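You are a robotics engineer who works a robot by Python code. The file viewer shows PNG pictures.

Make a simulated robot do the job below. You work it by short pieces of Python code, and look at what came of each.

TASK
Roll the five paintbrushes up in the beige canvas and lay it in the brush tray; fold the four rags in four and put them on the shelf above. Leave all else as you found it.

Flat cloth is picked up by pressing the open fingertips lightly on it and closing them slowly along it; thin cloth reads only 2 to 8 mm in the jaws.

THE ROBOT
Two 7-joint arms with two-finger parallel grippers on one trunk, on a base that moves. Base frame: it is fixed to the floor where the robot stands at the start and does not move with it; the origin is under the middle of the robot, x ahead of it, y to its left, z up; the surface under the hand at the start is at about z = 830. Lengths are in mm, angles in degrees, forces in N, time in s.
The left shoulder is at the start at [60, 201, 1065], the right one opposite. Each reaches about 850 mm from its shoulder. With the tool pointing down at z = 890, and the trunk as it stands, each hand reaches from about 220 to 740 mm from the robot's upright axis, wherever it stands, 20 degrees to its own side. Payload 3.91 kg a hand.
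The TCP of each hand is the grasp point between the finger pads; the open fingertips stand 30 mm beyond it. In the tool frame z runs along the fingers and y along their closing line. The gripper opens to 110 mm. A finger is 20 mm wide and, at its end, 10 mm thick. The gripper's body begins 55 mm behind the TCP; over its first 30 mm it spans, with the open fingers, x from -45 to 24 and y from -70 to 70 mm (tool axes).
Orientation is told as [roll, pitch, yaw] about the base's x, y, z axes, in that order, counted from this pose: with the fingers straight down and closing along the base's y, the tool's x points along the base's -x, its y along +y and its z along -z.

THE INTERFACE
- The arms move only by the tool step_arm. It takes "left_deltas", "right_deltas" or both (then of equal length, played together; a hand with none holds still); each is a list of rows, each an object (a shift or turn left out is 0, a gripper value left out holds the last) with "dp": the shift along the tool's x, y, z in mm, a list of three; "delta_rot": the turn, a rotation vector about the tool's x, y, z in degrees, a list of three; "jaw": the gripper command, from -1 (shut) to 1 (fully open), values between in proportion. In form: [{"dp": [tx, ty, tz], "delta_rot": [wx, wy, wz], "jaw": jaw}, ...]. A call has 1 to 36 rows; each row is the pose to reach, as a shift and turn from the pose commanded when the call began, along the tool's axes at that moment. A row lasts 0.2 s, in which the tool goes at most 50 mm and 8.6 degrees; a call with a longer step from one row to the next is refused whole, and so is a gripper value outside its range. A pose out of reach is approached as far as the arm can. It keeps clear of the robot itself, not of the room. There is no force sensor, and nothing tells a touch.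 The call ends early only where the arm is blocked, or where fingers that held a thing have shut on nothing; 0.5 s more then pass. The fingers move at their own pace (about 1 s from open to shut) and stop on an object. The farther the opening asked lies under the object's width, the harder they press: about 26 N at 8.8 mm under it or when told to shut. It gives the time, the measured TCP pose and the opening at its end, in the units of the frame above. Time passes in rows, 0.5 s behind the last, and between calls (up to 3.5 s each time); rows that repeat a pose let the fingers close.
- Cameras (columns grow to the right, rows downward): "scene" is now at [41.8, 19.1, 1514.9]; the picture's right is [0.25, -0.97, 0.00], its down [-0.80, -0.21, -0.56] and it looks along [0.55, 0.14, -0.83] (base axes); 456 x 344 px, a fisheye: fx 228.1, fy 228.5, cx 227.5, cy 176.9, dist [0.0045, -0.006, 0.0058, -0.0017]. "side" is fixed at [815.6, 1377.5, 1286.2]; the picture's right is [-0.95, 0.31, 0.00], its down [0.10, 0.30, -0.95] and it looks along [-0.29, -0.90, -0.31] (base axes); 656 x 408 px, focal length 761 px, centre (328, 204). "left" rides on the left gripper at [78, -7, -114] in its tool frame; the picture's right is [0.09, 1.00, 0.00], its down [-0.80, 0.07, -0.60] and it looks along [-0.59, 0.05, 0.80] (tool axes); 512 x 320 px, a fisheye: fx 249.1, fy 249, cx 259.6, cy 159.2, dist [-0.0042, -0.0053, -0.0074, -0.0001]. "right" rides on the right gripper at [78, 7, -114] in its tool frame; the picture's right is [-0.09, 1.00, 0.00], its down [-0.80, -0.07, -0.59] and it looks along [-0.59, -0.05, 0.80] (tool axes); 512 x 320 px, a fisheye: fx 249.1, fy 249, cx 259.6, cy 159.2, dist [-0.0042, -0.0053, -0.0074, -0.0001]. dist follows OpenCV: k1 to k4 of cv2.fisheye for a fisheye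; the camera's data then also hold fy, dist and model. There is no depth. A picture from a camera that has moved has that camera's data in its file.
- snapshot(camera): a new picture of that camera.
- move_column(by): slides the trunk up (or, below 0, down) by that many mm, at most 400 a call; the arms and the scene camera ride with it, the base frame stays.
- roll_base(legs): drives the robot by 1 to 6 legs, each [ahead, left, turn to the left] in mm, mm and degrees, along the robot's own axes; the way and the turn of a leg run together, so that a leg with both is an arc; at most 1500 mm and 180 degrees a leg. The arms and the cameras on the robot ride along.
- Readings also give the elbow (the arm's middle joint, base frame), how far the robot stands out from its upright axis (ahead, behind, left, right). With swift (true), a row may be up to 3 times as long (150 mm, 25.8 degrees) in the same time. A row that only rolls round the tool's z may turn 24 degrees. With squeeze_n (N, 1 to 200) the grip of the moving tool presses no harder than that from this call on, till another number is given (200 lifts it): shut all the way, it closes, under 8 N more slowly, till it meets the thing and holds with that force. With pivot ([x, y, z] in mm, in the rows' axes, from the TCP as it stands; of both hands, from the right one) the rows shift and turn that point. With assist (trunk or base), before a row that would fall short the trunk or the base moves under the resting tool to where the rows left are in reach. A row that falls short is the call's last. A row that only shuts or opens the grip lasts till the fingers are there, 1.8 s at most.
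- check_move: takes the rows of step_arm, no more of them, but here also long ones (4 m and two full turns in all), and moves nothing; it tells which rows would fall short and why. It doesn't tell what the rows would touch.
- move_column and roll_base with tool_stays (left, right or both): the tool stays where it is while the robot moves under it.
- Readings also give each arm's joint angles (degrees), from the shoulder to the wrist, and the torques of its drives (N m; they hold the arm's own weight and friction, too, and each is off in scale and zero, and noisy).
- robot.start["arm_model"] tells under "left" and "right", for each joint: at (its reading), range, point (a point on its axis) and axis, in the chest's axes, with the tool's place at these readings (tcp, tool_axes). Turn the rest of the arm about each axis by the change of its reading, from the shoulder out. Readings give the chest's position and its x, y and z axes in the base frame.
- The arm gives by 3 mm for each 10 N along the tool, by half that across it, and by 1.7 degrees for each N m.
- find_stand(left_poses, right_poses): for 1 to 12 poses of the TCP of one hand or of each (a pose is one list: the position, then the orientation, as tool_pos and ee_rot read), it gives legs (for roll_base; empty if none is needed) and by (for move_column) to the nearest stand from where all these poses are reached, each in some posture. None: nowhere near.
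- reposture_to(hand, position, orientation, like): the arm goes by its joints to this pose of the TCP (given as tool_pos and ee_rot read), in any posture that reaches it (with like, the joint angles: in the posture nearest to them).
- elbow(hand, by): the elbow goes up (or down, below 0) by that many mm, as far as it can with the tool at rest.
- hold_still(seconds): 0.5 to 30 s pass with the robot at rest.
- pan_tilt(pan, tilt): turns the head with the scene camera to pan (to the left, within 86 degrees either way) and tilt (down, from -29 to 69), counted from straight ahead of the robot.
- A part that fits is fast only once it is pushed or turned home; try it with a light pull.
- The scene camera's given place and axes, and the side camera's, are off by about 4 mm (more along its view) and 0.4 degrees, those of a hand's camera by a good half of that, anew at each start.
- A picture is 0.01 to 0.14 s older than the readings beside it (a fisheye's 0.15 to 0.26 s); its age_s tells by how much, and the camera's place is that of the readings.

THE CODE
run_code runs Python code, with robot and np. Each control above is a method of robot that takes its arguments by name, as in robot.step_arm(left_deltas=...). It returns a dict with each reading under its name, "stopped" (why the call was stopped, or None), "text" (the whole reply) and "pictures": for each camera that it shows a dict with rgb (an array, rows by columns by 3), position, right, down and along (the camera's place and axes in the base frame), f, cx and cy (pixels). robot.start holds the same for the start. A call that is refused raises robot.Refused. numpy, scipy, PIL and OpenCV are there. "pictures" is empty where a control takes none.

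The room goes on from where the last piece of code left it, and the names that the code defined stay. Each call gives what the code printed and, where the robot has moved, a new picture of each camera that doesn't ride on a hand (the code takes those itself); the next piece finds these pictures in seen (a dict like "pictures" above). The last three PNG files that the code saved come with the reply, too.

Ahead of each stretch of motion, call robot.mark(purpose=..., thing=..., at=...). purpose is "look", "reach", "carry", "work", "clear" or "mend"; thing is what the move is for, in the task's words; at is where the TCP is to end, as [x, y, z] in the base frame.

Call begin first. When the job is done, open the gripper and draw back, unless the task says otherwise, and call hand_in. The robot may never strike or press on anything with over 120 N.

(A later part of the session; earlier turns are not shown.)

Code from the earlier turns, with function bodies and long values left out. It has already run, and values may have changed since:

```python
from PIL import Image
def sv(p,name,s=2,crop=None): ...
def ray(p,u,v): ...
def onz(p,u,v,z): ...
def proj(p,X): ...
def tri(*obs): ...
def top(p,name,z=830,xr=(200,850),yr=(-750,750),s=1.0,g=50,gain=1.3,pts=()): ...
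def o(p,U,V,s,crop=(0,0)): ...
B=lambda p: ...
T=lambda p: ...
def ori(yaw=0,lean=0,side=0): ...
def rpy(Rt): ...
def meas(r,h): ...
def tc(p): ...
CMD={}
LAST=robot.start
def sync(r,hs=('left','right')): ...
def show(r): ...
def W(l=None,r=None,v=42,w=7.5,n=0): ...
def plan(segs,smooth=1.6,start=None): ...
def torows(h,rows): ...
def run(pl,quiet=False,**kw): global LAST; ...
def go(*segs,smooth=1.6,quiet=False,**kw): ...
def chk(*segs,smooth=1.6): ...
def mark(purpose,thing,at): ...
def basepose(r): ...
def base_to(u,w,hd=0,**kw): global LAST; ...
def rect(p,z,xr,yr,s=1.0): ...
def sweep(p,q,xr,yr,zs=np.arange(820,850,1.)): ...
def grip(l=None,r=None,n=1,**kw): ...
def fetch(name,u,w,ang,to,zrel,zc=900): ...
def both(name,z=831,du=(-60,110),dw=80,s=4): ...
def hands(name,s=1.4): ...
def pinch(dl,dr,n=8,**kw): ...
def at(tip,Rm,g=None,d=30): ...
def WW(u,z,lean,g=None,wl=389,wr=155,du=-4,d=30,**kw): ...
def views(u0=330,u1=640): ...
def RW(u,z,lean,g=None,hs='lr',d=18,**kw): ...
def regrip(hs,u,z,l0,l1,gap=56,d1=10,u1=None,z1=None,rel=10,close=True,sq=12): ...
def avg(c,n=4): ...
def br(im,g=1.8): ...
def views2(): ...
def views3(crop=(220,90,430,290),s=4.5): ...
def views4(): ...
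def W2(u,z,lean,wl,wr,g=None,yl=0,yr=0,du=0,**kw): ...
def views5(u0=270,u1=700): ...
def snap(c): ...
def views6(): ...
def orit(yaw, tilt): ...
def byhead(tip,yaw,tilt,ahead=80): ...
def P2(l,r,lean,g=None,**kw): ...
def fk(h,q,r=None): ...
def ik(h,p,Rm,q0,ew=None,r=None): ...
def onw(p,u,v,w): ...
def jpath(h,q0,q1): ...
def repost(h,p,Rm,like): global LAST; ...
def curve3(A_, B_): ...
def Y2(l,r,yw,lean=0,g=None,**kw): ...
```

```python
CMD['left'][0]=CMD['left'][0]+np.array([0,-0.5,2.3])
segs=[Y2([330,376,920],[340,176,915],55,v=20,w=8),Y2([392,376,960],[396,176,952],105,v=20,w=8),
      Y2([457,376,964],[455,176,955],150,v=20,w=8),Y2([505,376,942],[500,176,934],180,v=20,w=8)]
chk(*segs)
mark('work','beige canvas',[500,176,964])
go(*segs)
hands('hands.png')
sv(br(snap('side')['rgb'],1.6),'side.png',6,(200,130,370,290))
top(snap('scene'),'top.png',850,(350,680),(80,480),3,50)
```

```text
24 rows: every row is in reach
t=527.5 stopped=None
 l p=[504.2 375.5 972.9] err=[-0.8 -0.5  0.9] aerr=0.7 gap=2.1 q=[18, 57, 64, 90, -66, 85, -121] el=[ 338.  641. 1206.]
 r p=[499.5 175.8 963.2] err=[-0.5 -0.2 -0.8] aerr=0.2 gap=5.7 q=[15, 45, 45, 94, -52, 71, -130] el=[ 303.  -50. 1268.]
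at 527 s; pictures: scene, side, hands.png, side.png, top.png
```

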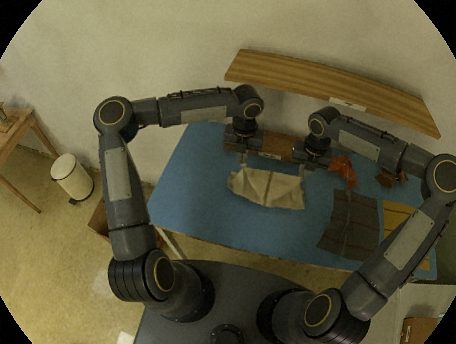

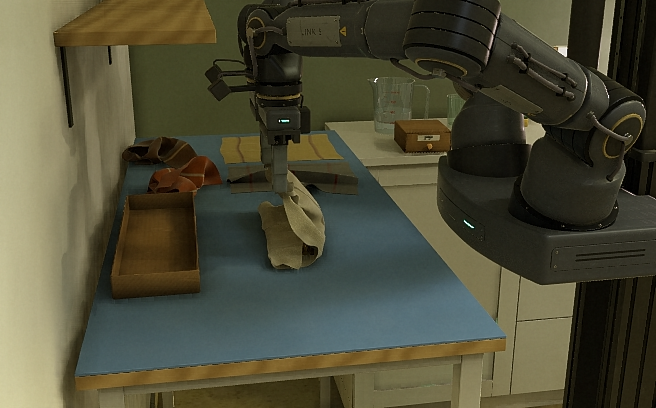

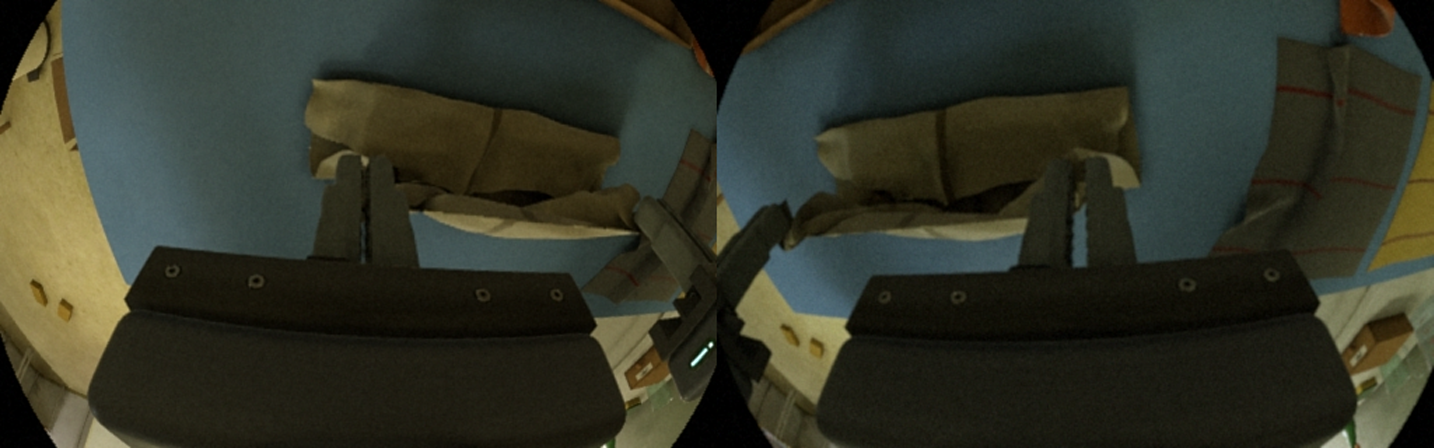

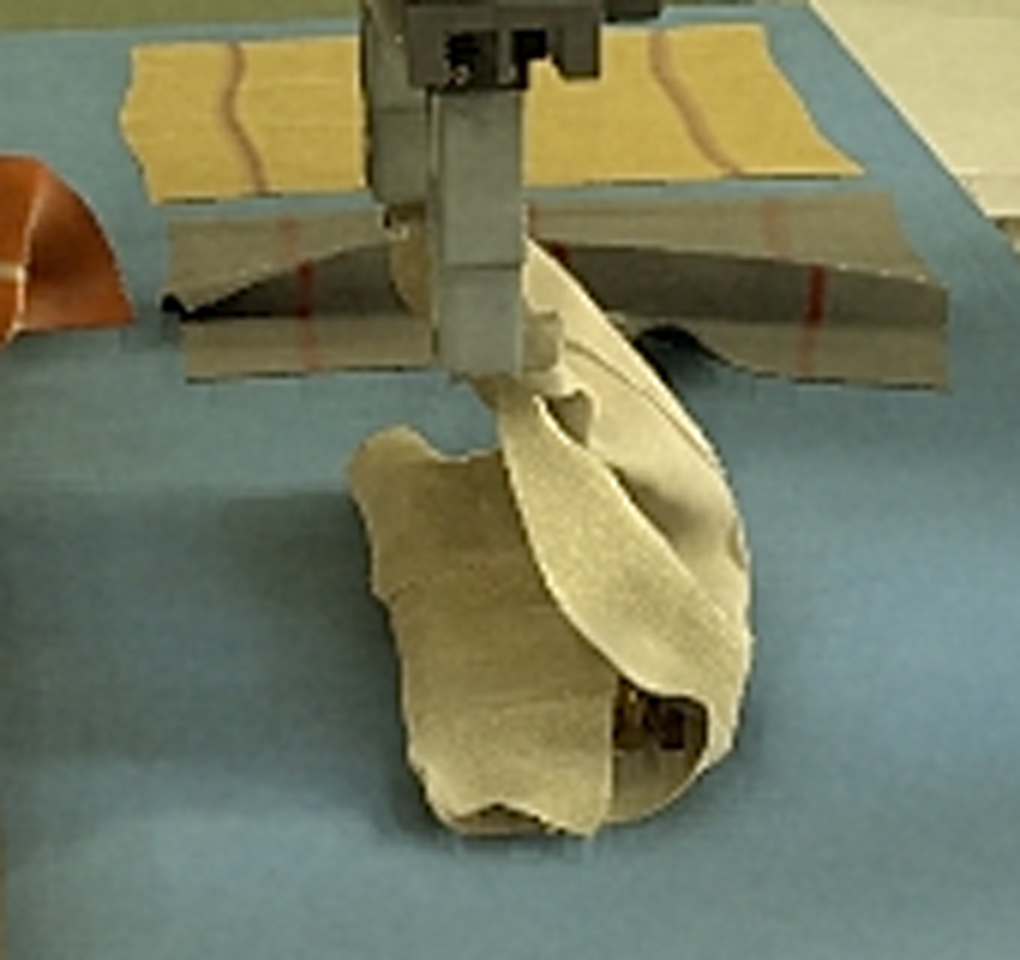

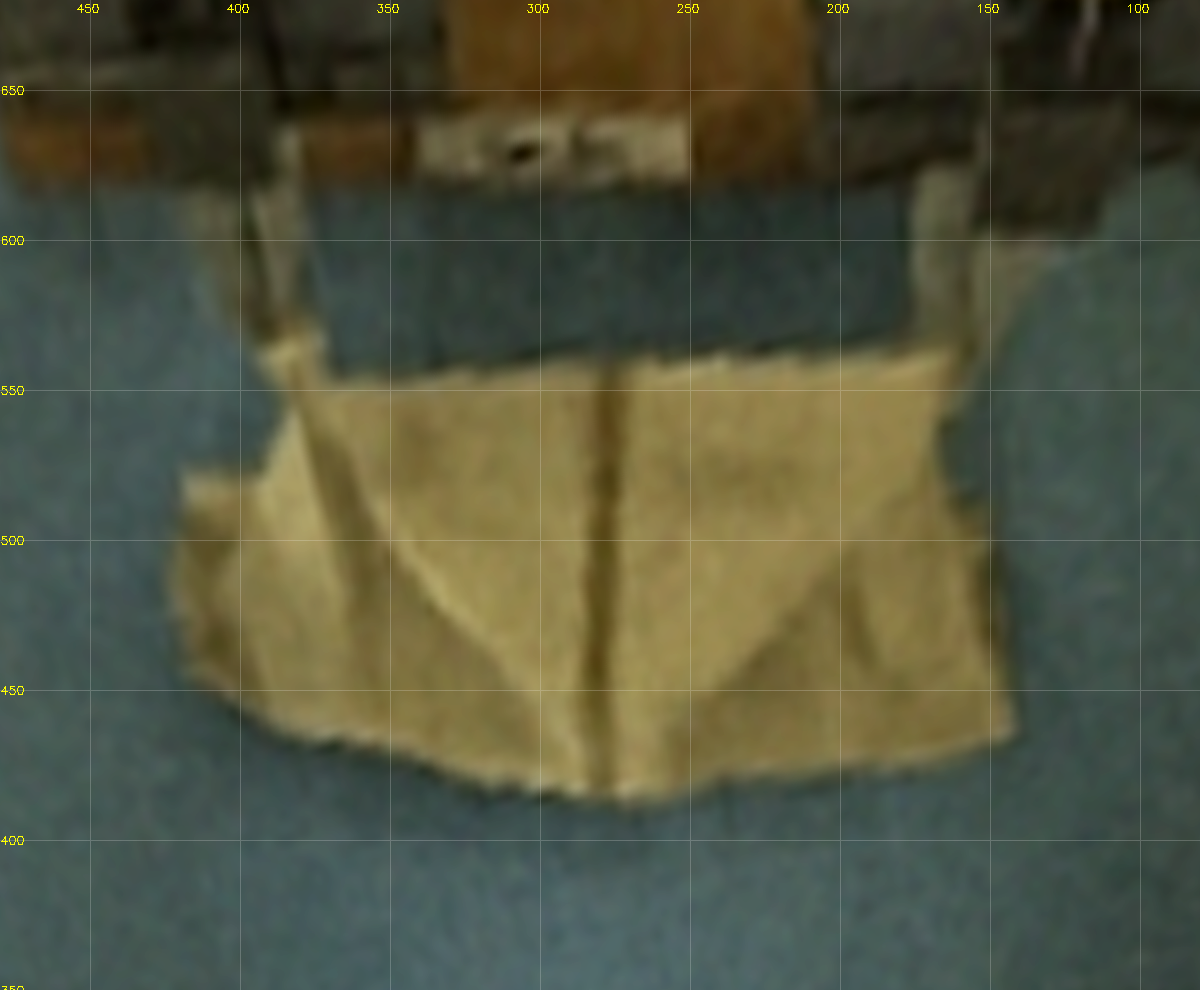

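```python
mark('work','beige canvas',[566,176,876])
go(Y2([543,376,895],[541,175,892],180,v=14),Y2([566,377,856],[565,174,855],180,v=12))
hands('hands.png')
sv(br(snap('side')['rgb'],1.6),'side.png',6,(180,150,350,290))
top(snap('scene'),'top.png',850,(380,680),(80,480),3,50)
```

```text
t=529.8 stopped=None
 l p=[565.6 377.  887.8] err=[-0.4  0.   1.8] aerr=0.8 gap=2.1 q=[16, 69, 56, 78, -73, 80, -127] el=[ 371.  619. 1149.]
 r p=[564.7 174.3 884.3] err=[-0.3  0.3 -0.7] aerr=0.2 gap=6.0 q=[13, 59, 40, 80, -59, 69, -135] el=[ 355.  -31. 1203.]
at 530 s; pictures: scene, side, hands.png, side.png, top.png
```

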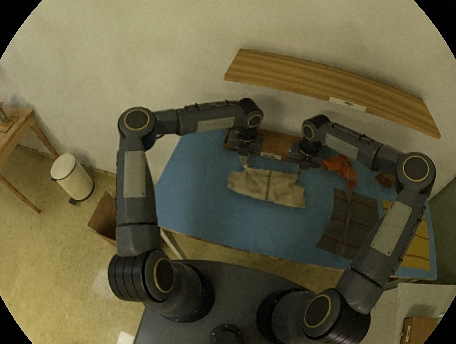

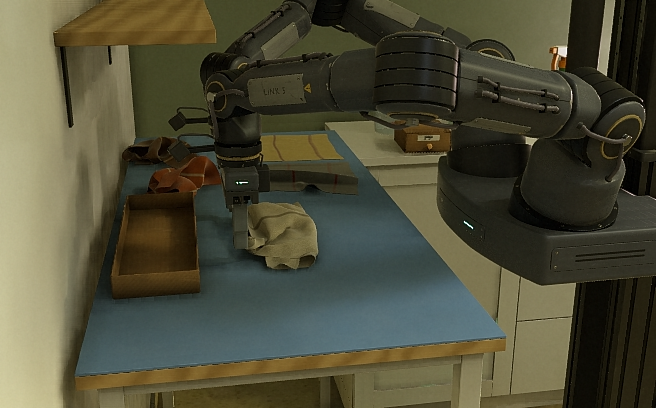

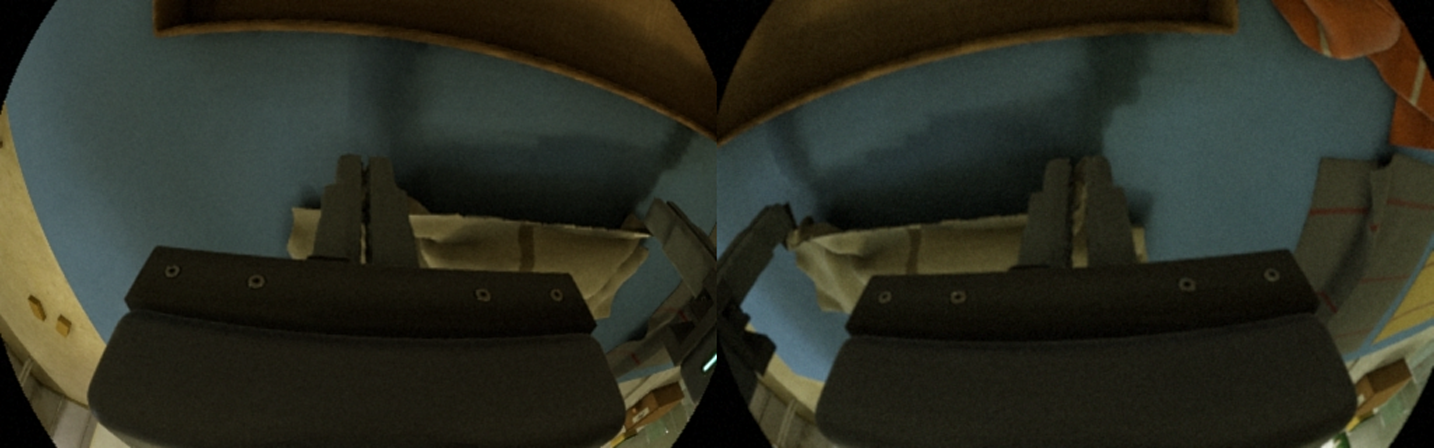

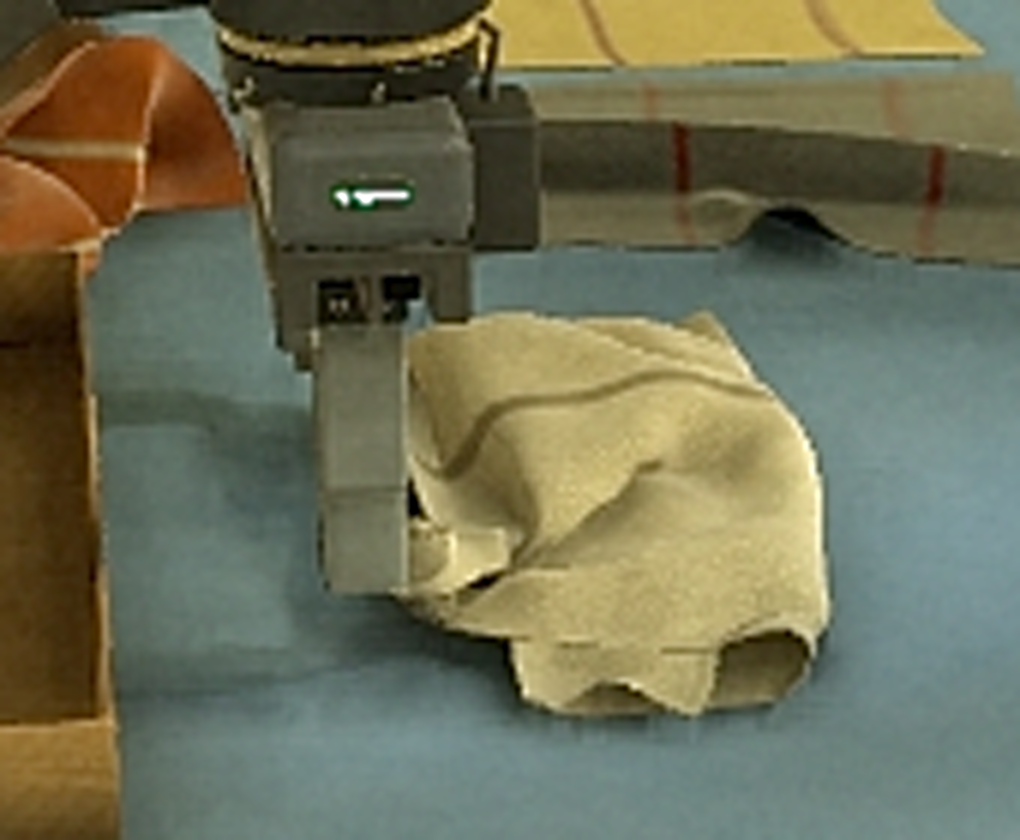

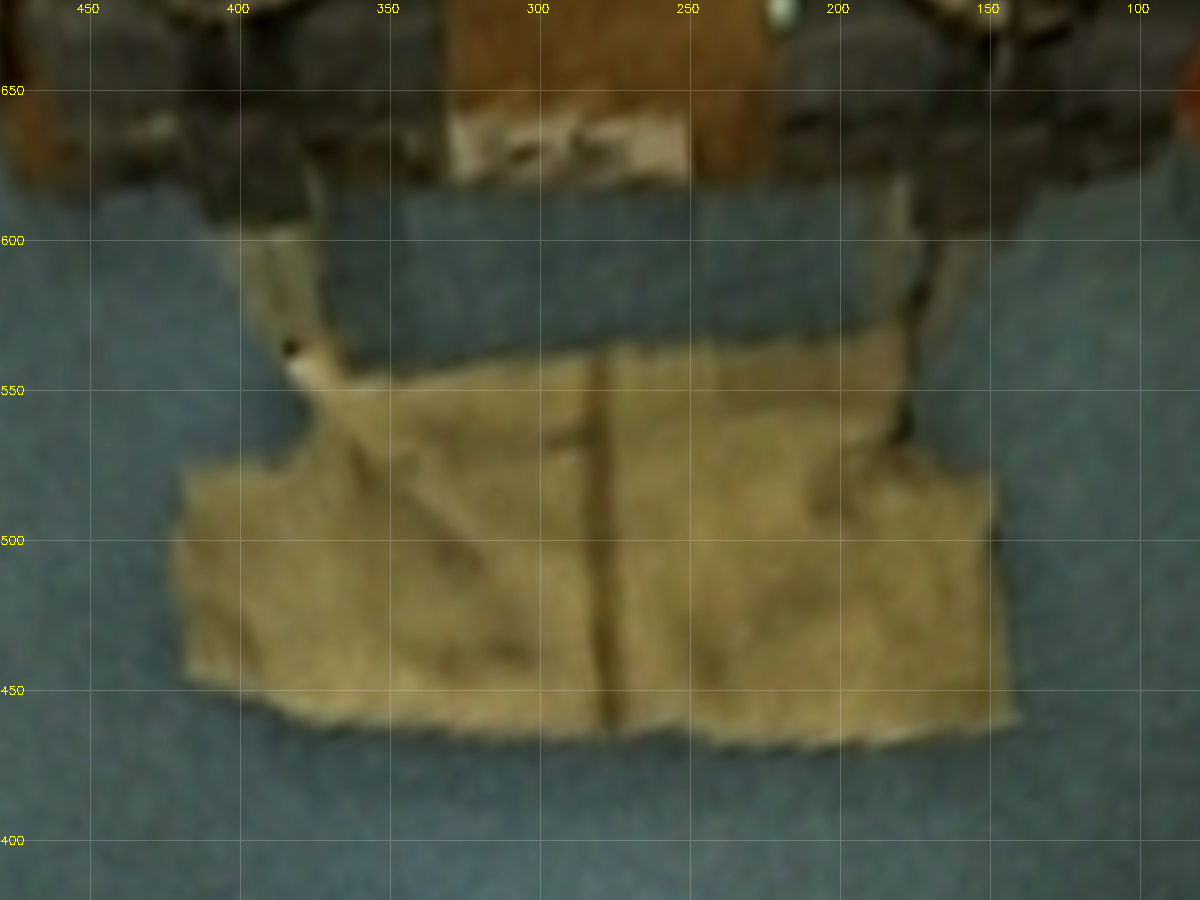

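```python
mark('work','beige canvas',[588,174,872])
go(Y2([588,378,845],[587,173,845],180,v=7))
sv(br(snap('side')['rgb'],1.6),'side.png',6,(180,150,350,290))
top(snap('scene'),'top.png',850,(380,680),(80,480),3,50)
```

```text
t=531.6 stopped=None
 l p=[587.9 378.  876.3] err=[-0.1 -0.   1.3] aerr=0.8 gap=2.1 q=[15, 72, 56, 72, -75, 80, -131] el=[ 379.  609. 1134.]
 r p=[586.9 174.3 874.4] err=[-0.1  1.3 -0.6] aerr=0.2 gap=6.0 q=[12, 63, 39, 74, -60, 70, -138] el=[ 366.  -22. 1188.]
at 532 s; pictures: scene, side, side.png, top.png
```

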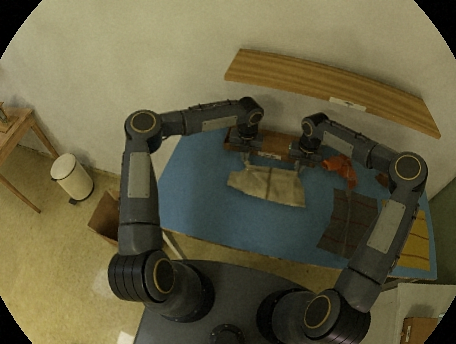

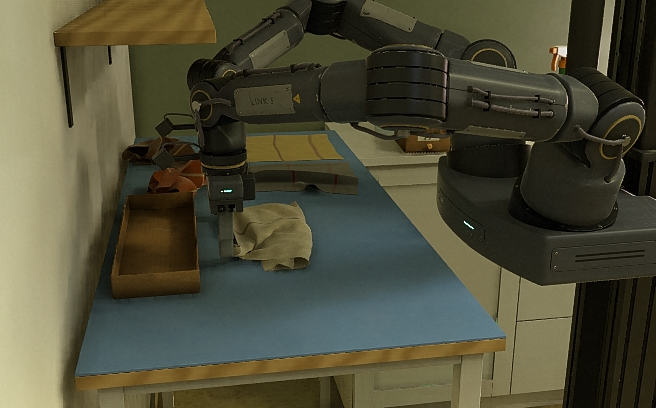

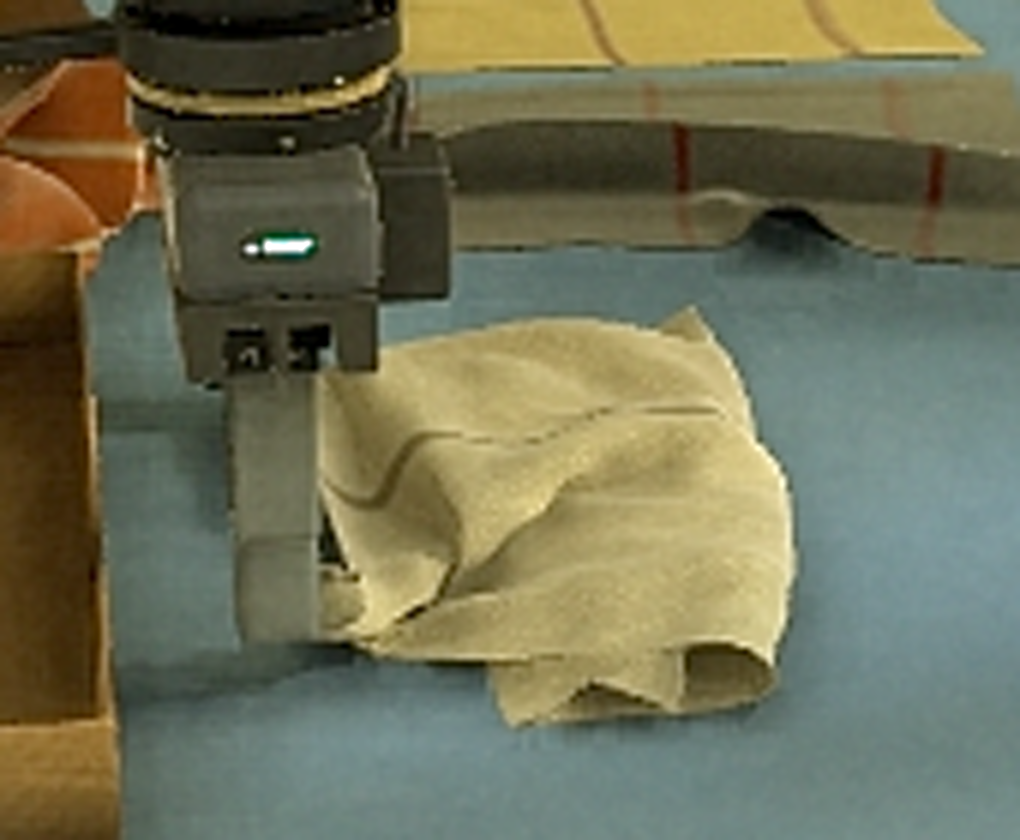

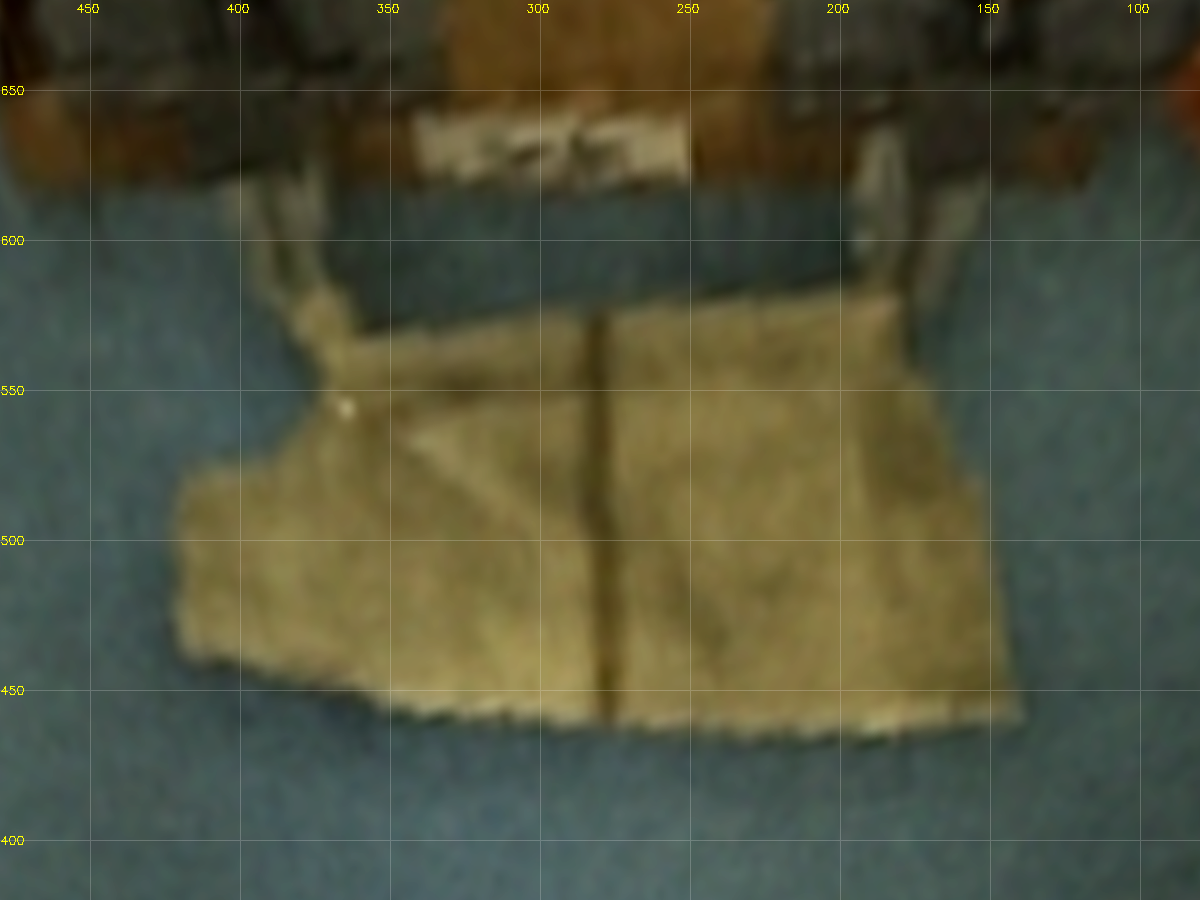

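```python
mark('work','beige canvas',[600,172,871])
go(Y2([588,378,843],[600,173,842],180,v=6),quiet=True)
mark('clear','beige canvas',[600,160,930])
go(Y2([590,384,843],[601,167,842],180,0,30,n=3),Y2([594,392,885],[603,160,885],180,0,34,v=16))
sv(br(snap('side')['rgb'],1.6),'side.png',6,(180,150,350,290))
top(snap('scene'),'top.png',850,(380,680),(80,480),3,50)
hands('hands.png')
```

```text
t=535.1 stopped=None
 l p=[593.7 392.2 916.9] err=[-0.3  0.2  1.9] aerr=0.4 gap=34.6 q=[15, 68, 57, 70, -71, 84, -134] el=[ 372.  613. 1156.]
 r p=[603.  159.8 915.2] err=[ 0.  -0.2  0.2] aerr=0.2 gap=32.8 q=[12, 60, 40, 69, -56, 75, -143] el=[ 359.  -22. 1202.]
at 535 s; pictures: scene, side, side.png, top.png, hands.png
```

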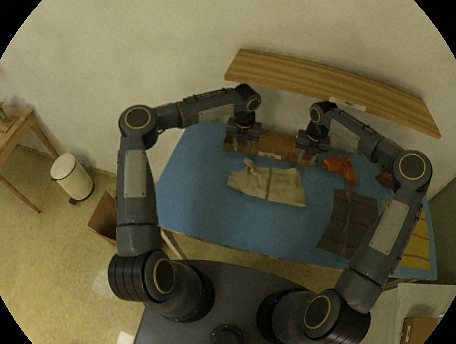

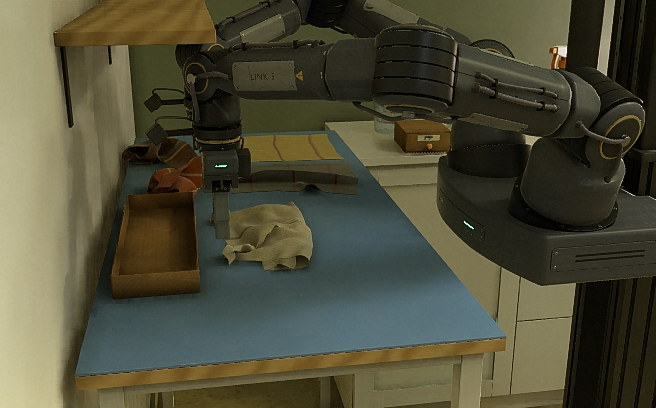

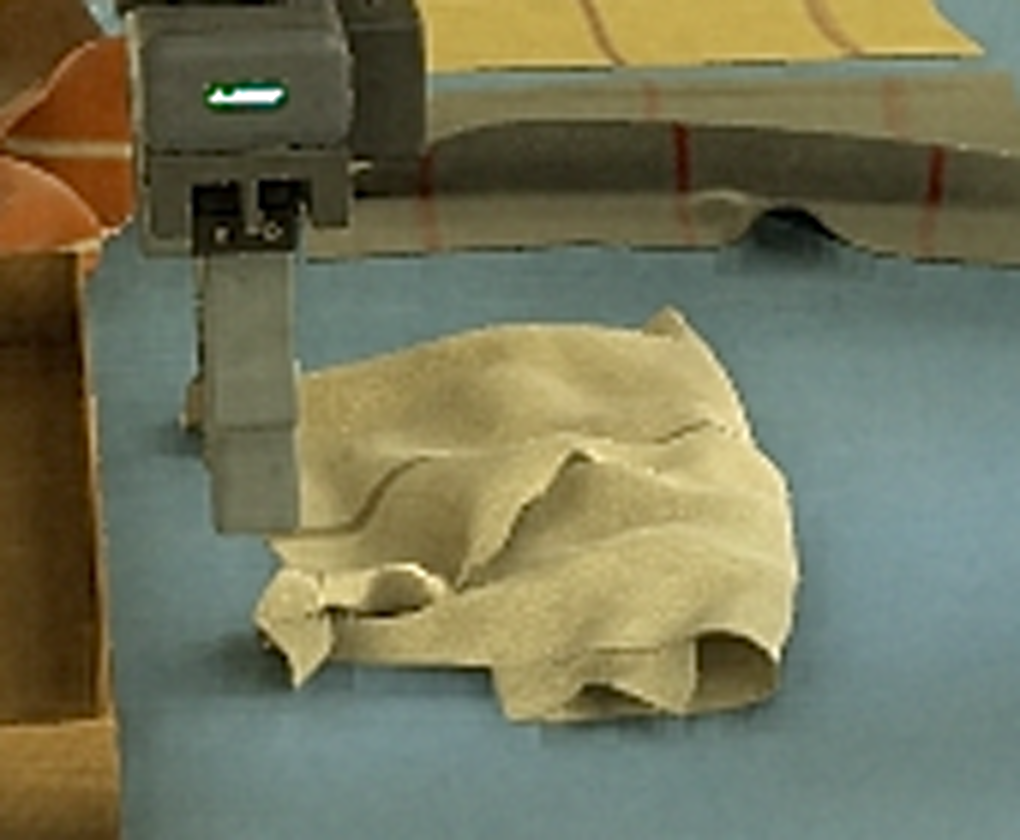

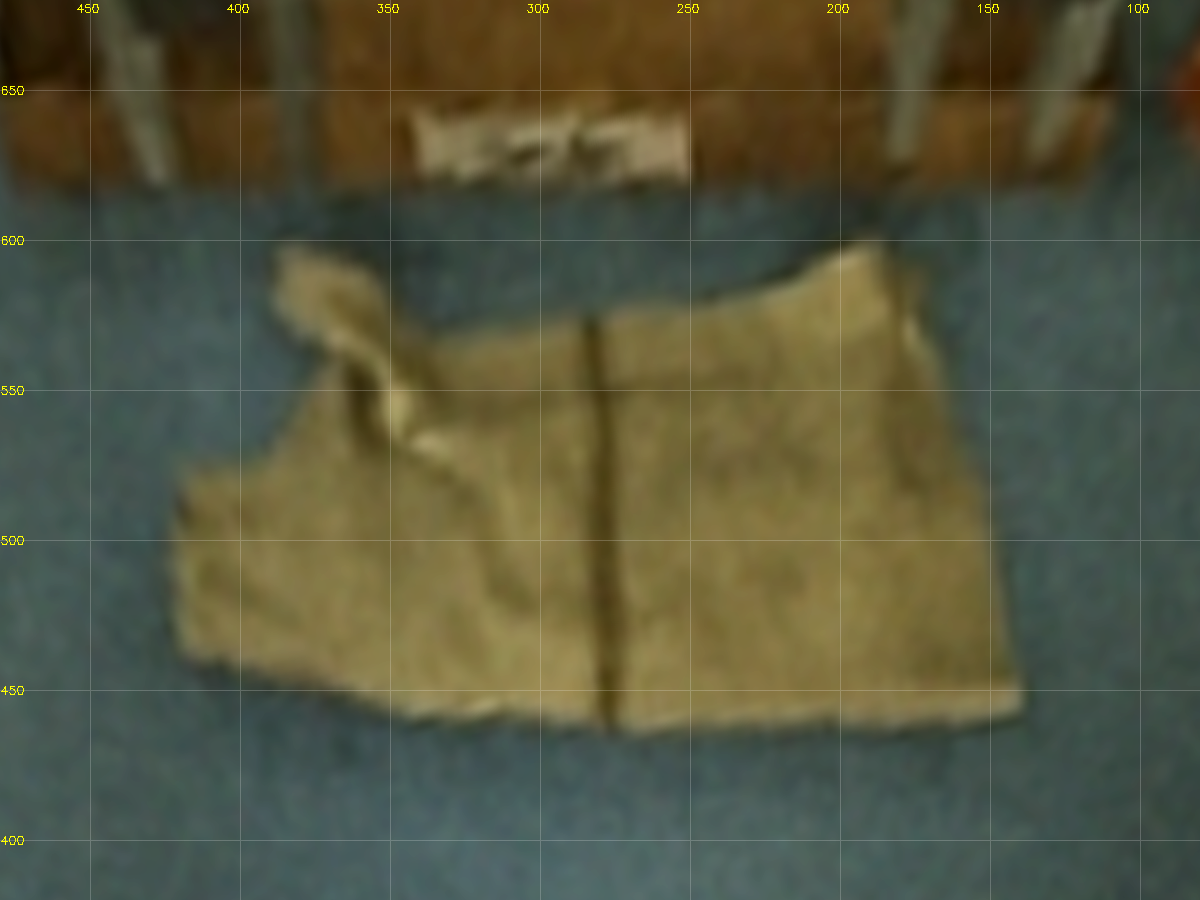

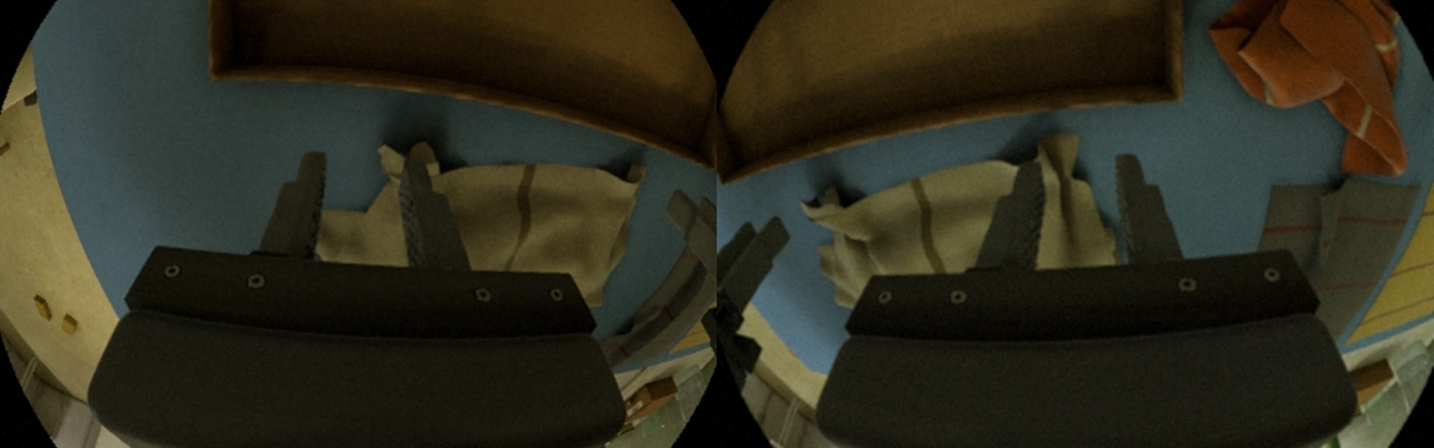

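```python
cl=snap('left');cr=snap('right');cs=snap('side')
sv(np.hstack([br(cl['rgb'],2)[90:200,220:350],br(cr['rgb'],2)[90:200,40:170]]),'hands.png',6)
sv(br(cs['rgb'],1.6),'side.png',11,(212,195,322,278))
a=top(cl,None,840,(480,630),(130,440),4,20,gain=1.9);b=top(cr,None,840,(480,630),(130,440),4,20,gain=1.9)
Image.fromarray(np.vstack([a,b])).save('both.png')
```

```text
at 535 s; pictures: hands.png, side.png, both.png
```

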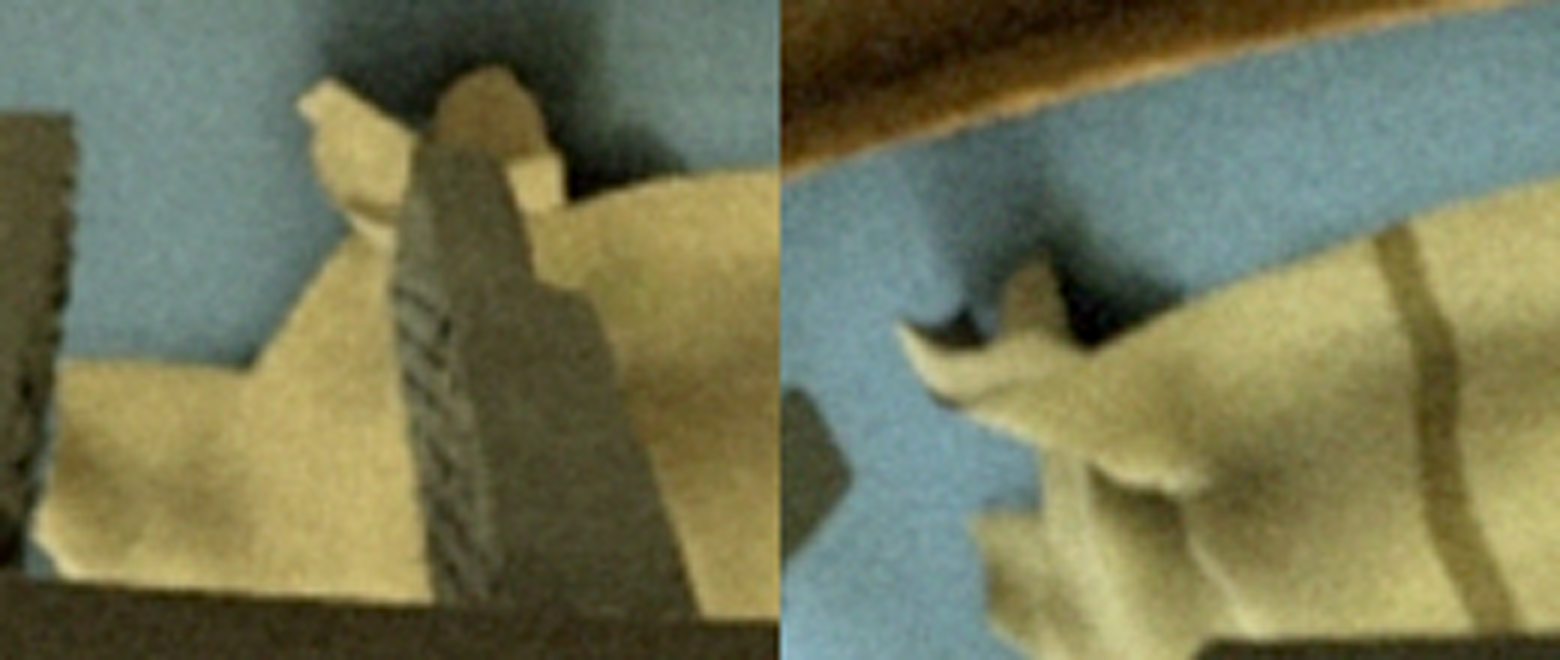

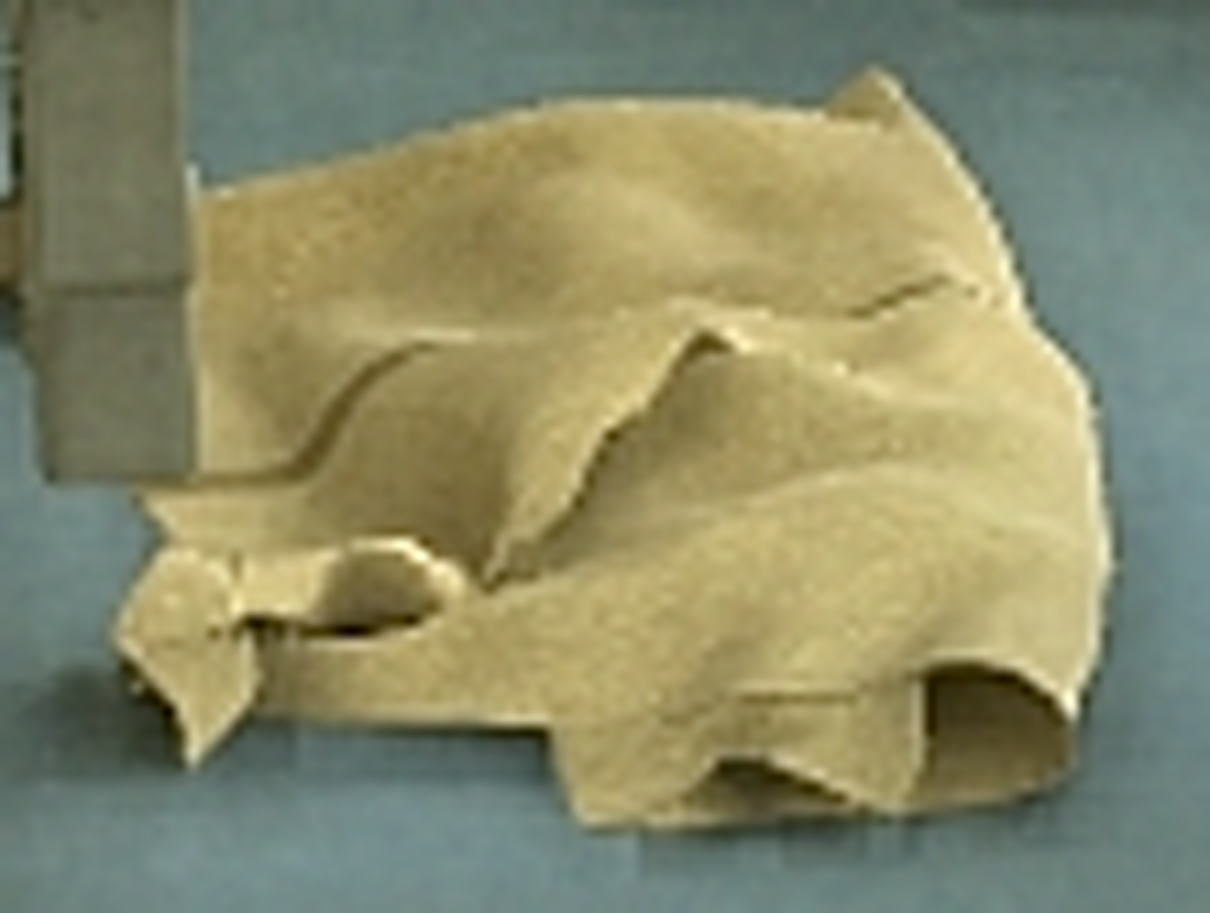

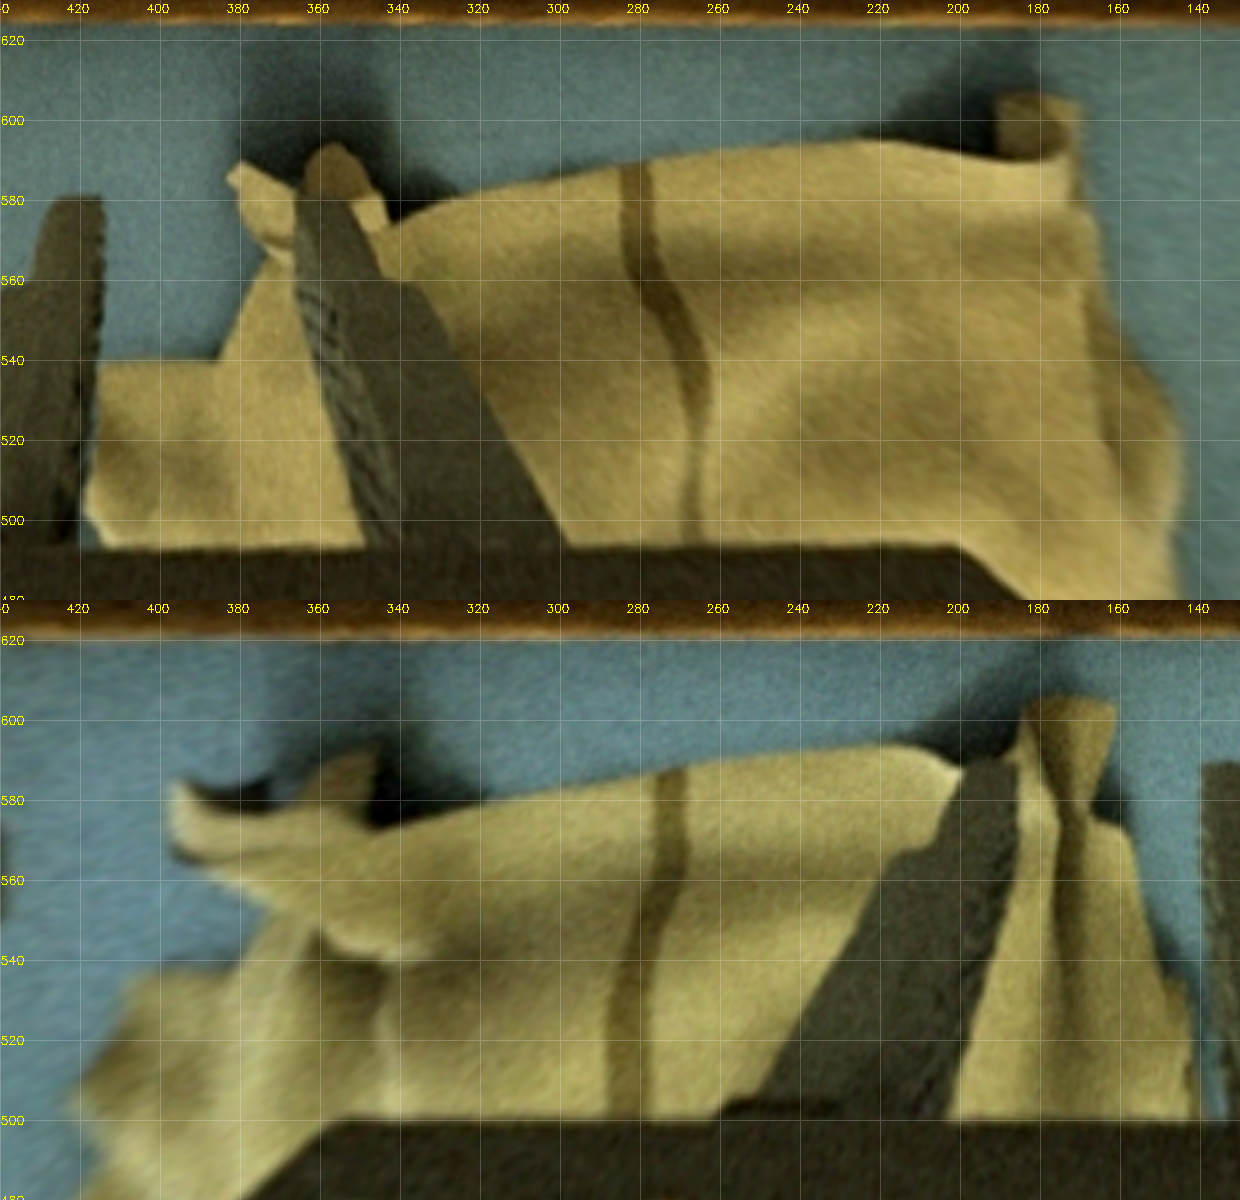

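```python
sc=snap('scene')
P_=[onw(*o(cs,U,V,11,(212,195)),277) for U,V in((975,292),(945,280),(865,315),(700,320),(560,340),(430,345),(370,380),(300,470),(200,482))]
print(np.array(P_).round(1), np.linalg.norm(np.diff(P_,axis=0),axis=1).sum())
for U,V in((575,825),(545,735),(760,755),(890,812),(920,690),(1070,730),(1040,790)):print('L end',onw(*o(cs,U,V,11,(212,195)),413).round(1))
for U,V in((875,70),(620,100),(200,200)):print('R end',onw(*o(cs,U,V,11,(212,195)),150).round(1))
sv(br(sc['rgb'],1.5),'scene.png',10,(218,148,318,215))
```

```text
[[457.5 277.  856.4]
 [462.1 277.  858.6]
 [474.5 277.  853.8]
 [499.8 277.  854.7]
 [521.1 277.  853. ]
 [540.8 277.  853.5]
 [550.  277.  848.6]
 [561.  277.  834.8]
 [576.  277.  834. ]] 127.8759621564378
L end [534.7 413.  832. ]
L end [538.4 413.  845.6]
L end [509.1 413.  840.3]
L end [491.3 413.  830.4]
L end [486.9 413.  848.2]
L end [466.1 413.  840.6]
L end [470.3 413.  832. ]
R end [454.3 150.  850.9]
R end [497.1 150.  848.4]
R end [567.1 150.  835.4]
at 535 s; pictures: scene.png
```

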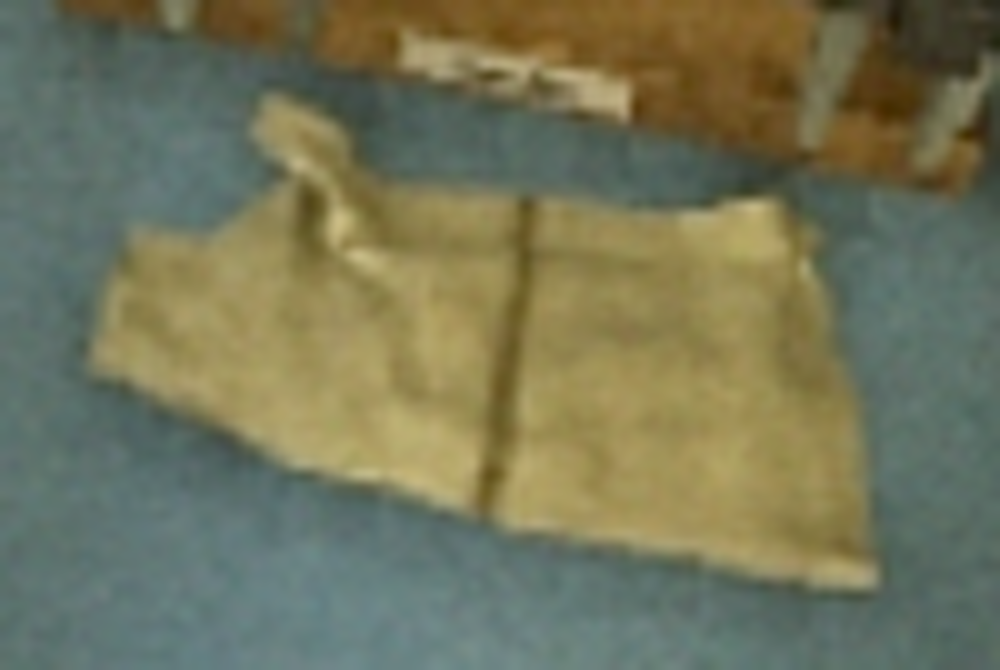

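```python
def shelfclr(pts):
    # least distance of the forearm and wrist axis from the shelf board
    P_=np.vstack([np.linspace(pts[1],pts[3],12),np.linspace(pts[3],pts[5],24)])
    d=np.stack([np.maximum(594-P_[:,0],0),np.maximum(P_[:,1]-456,0),np.maximum(np.maximum(1175-P_[:,2],P_[:,2]-1192),0)],1)
    return np.linalg.norm(d,axis=1).min()
CMD['left'][0]=CMD['left'][0]+np.array([0,0,1.5])
mark('reach','canvas roll',[489,277,915])
segs=[W(l=([540,440,925],ori(-150),36),r=([560,180,922],ori(150),70),v=30,w=8),W(l=([450,520,950],ori(-85),36),r=([490,277,915],ori(90),108),v=30,w=8)]
chk(*segs);go(*segs)
q=np.array(LAST['right_joint angles'])
for u,z,ln in((560,874,0),(630,874,-3),(685,874,-6),(690,838,-6)):
    p,Rm,_=at([u,285,z],ori(90,ln));q,e,pts=ik('right',p,Rm,q);print(u,z,q.round(),round(e,1),pts[3].round(),pts[5].round(),round(shelfclr(pts)))
cr=snap('right');sv(br(cr['rgb'],1.6),'r.png',2)
top(cr,'top.png',840,(400,780),(130,400),3,20,gain=1.8)
sv(br(snap('side')['rgb'],1.6),'side.png',4,(100,140,350,310))
```

```text
14 rows: every row is in reach
t=538.5 stopped=None
 l p=[448.5 520.6 949.9] err=[-1.5  0.6 -0.1] aerr=0.5 gap=34.6 q=[41, 38, 58, 107, -57, 69, -43] el=[ 227.  714. 1266.]
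 r p=[489.5 277.8 914.5] err=[-0.5  0.8 -0.5] aerr=0.3 gap=106.3 q=[-7, 52, 27, 90, -46, 61, -33] el=[ 336.   49. 1271.]
560 874 [ -7.  61.  27.  72. -46.  67. -42.] 0.0 [ 367.   71. 1229.] [ 560.  285. 1109.] 74
630 874 [ -9.  69.  26.  53. -47.  72. -50.] 0.0 [ 385.   96. 1194.] [ 618.  285. 1109.] 54
685 874 [-11.  77.  26.  34. -48.  76. -58.] 0.0 [ 396.  127. 1156.] [ 661.  285. 1108.] 54
690 838 [-11.  81.  25.  32. -48.  73. -59.] 0.0 [ 401.  131. 1133.] [ 666.  285. 1072.] 84
at 539 s; pictures: scene, side, r.png, top.png, side.png
```

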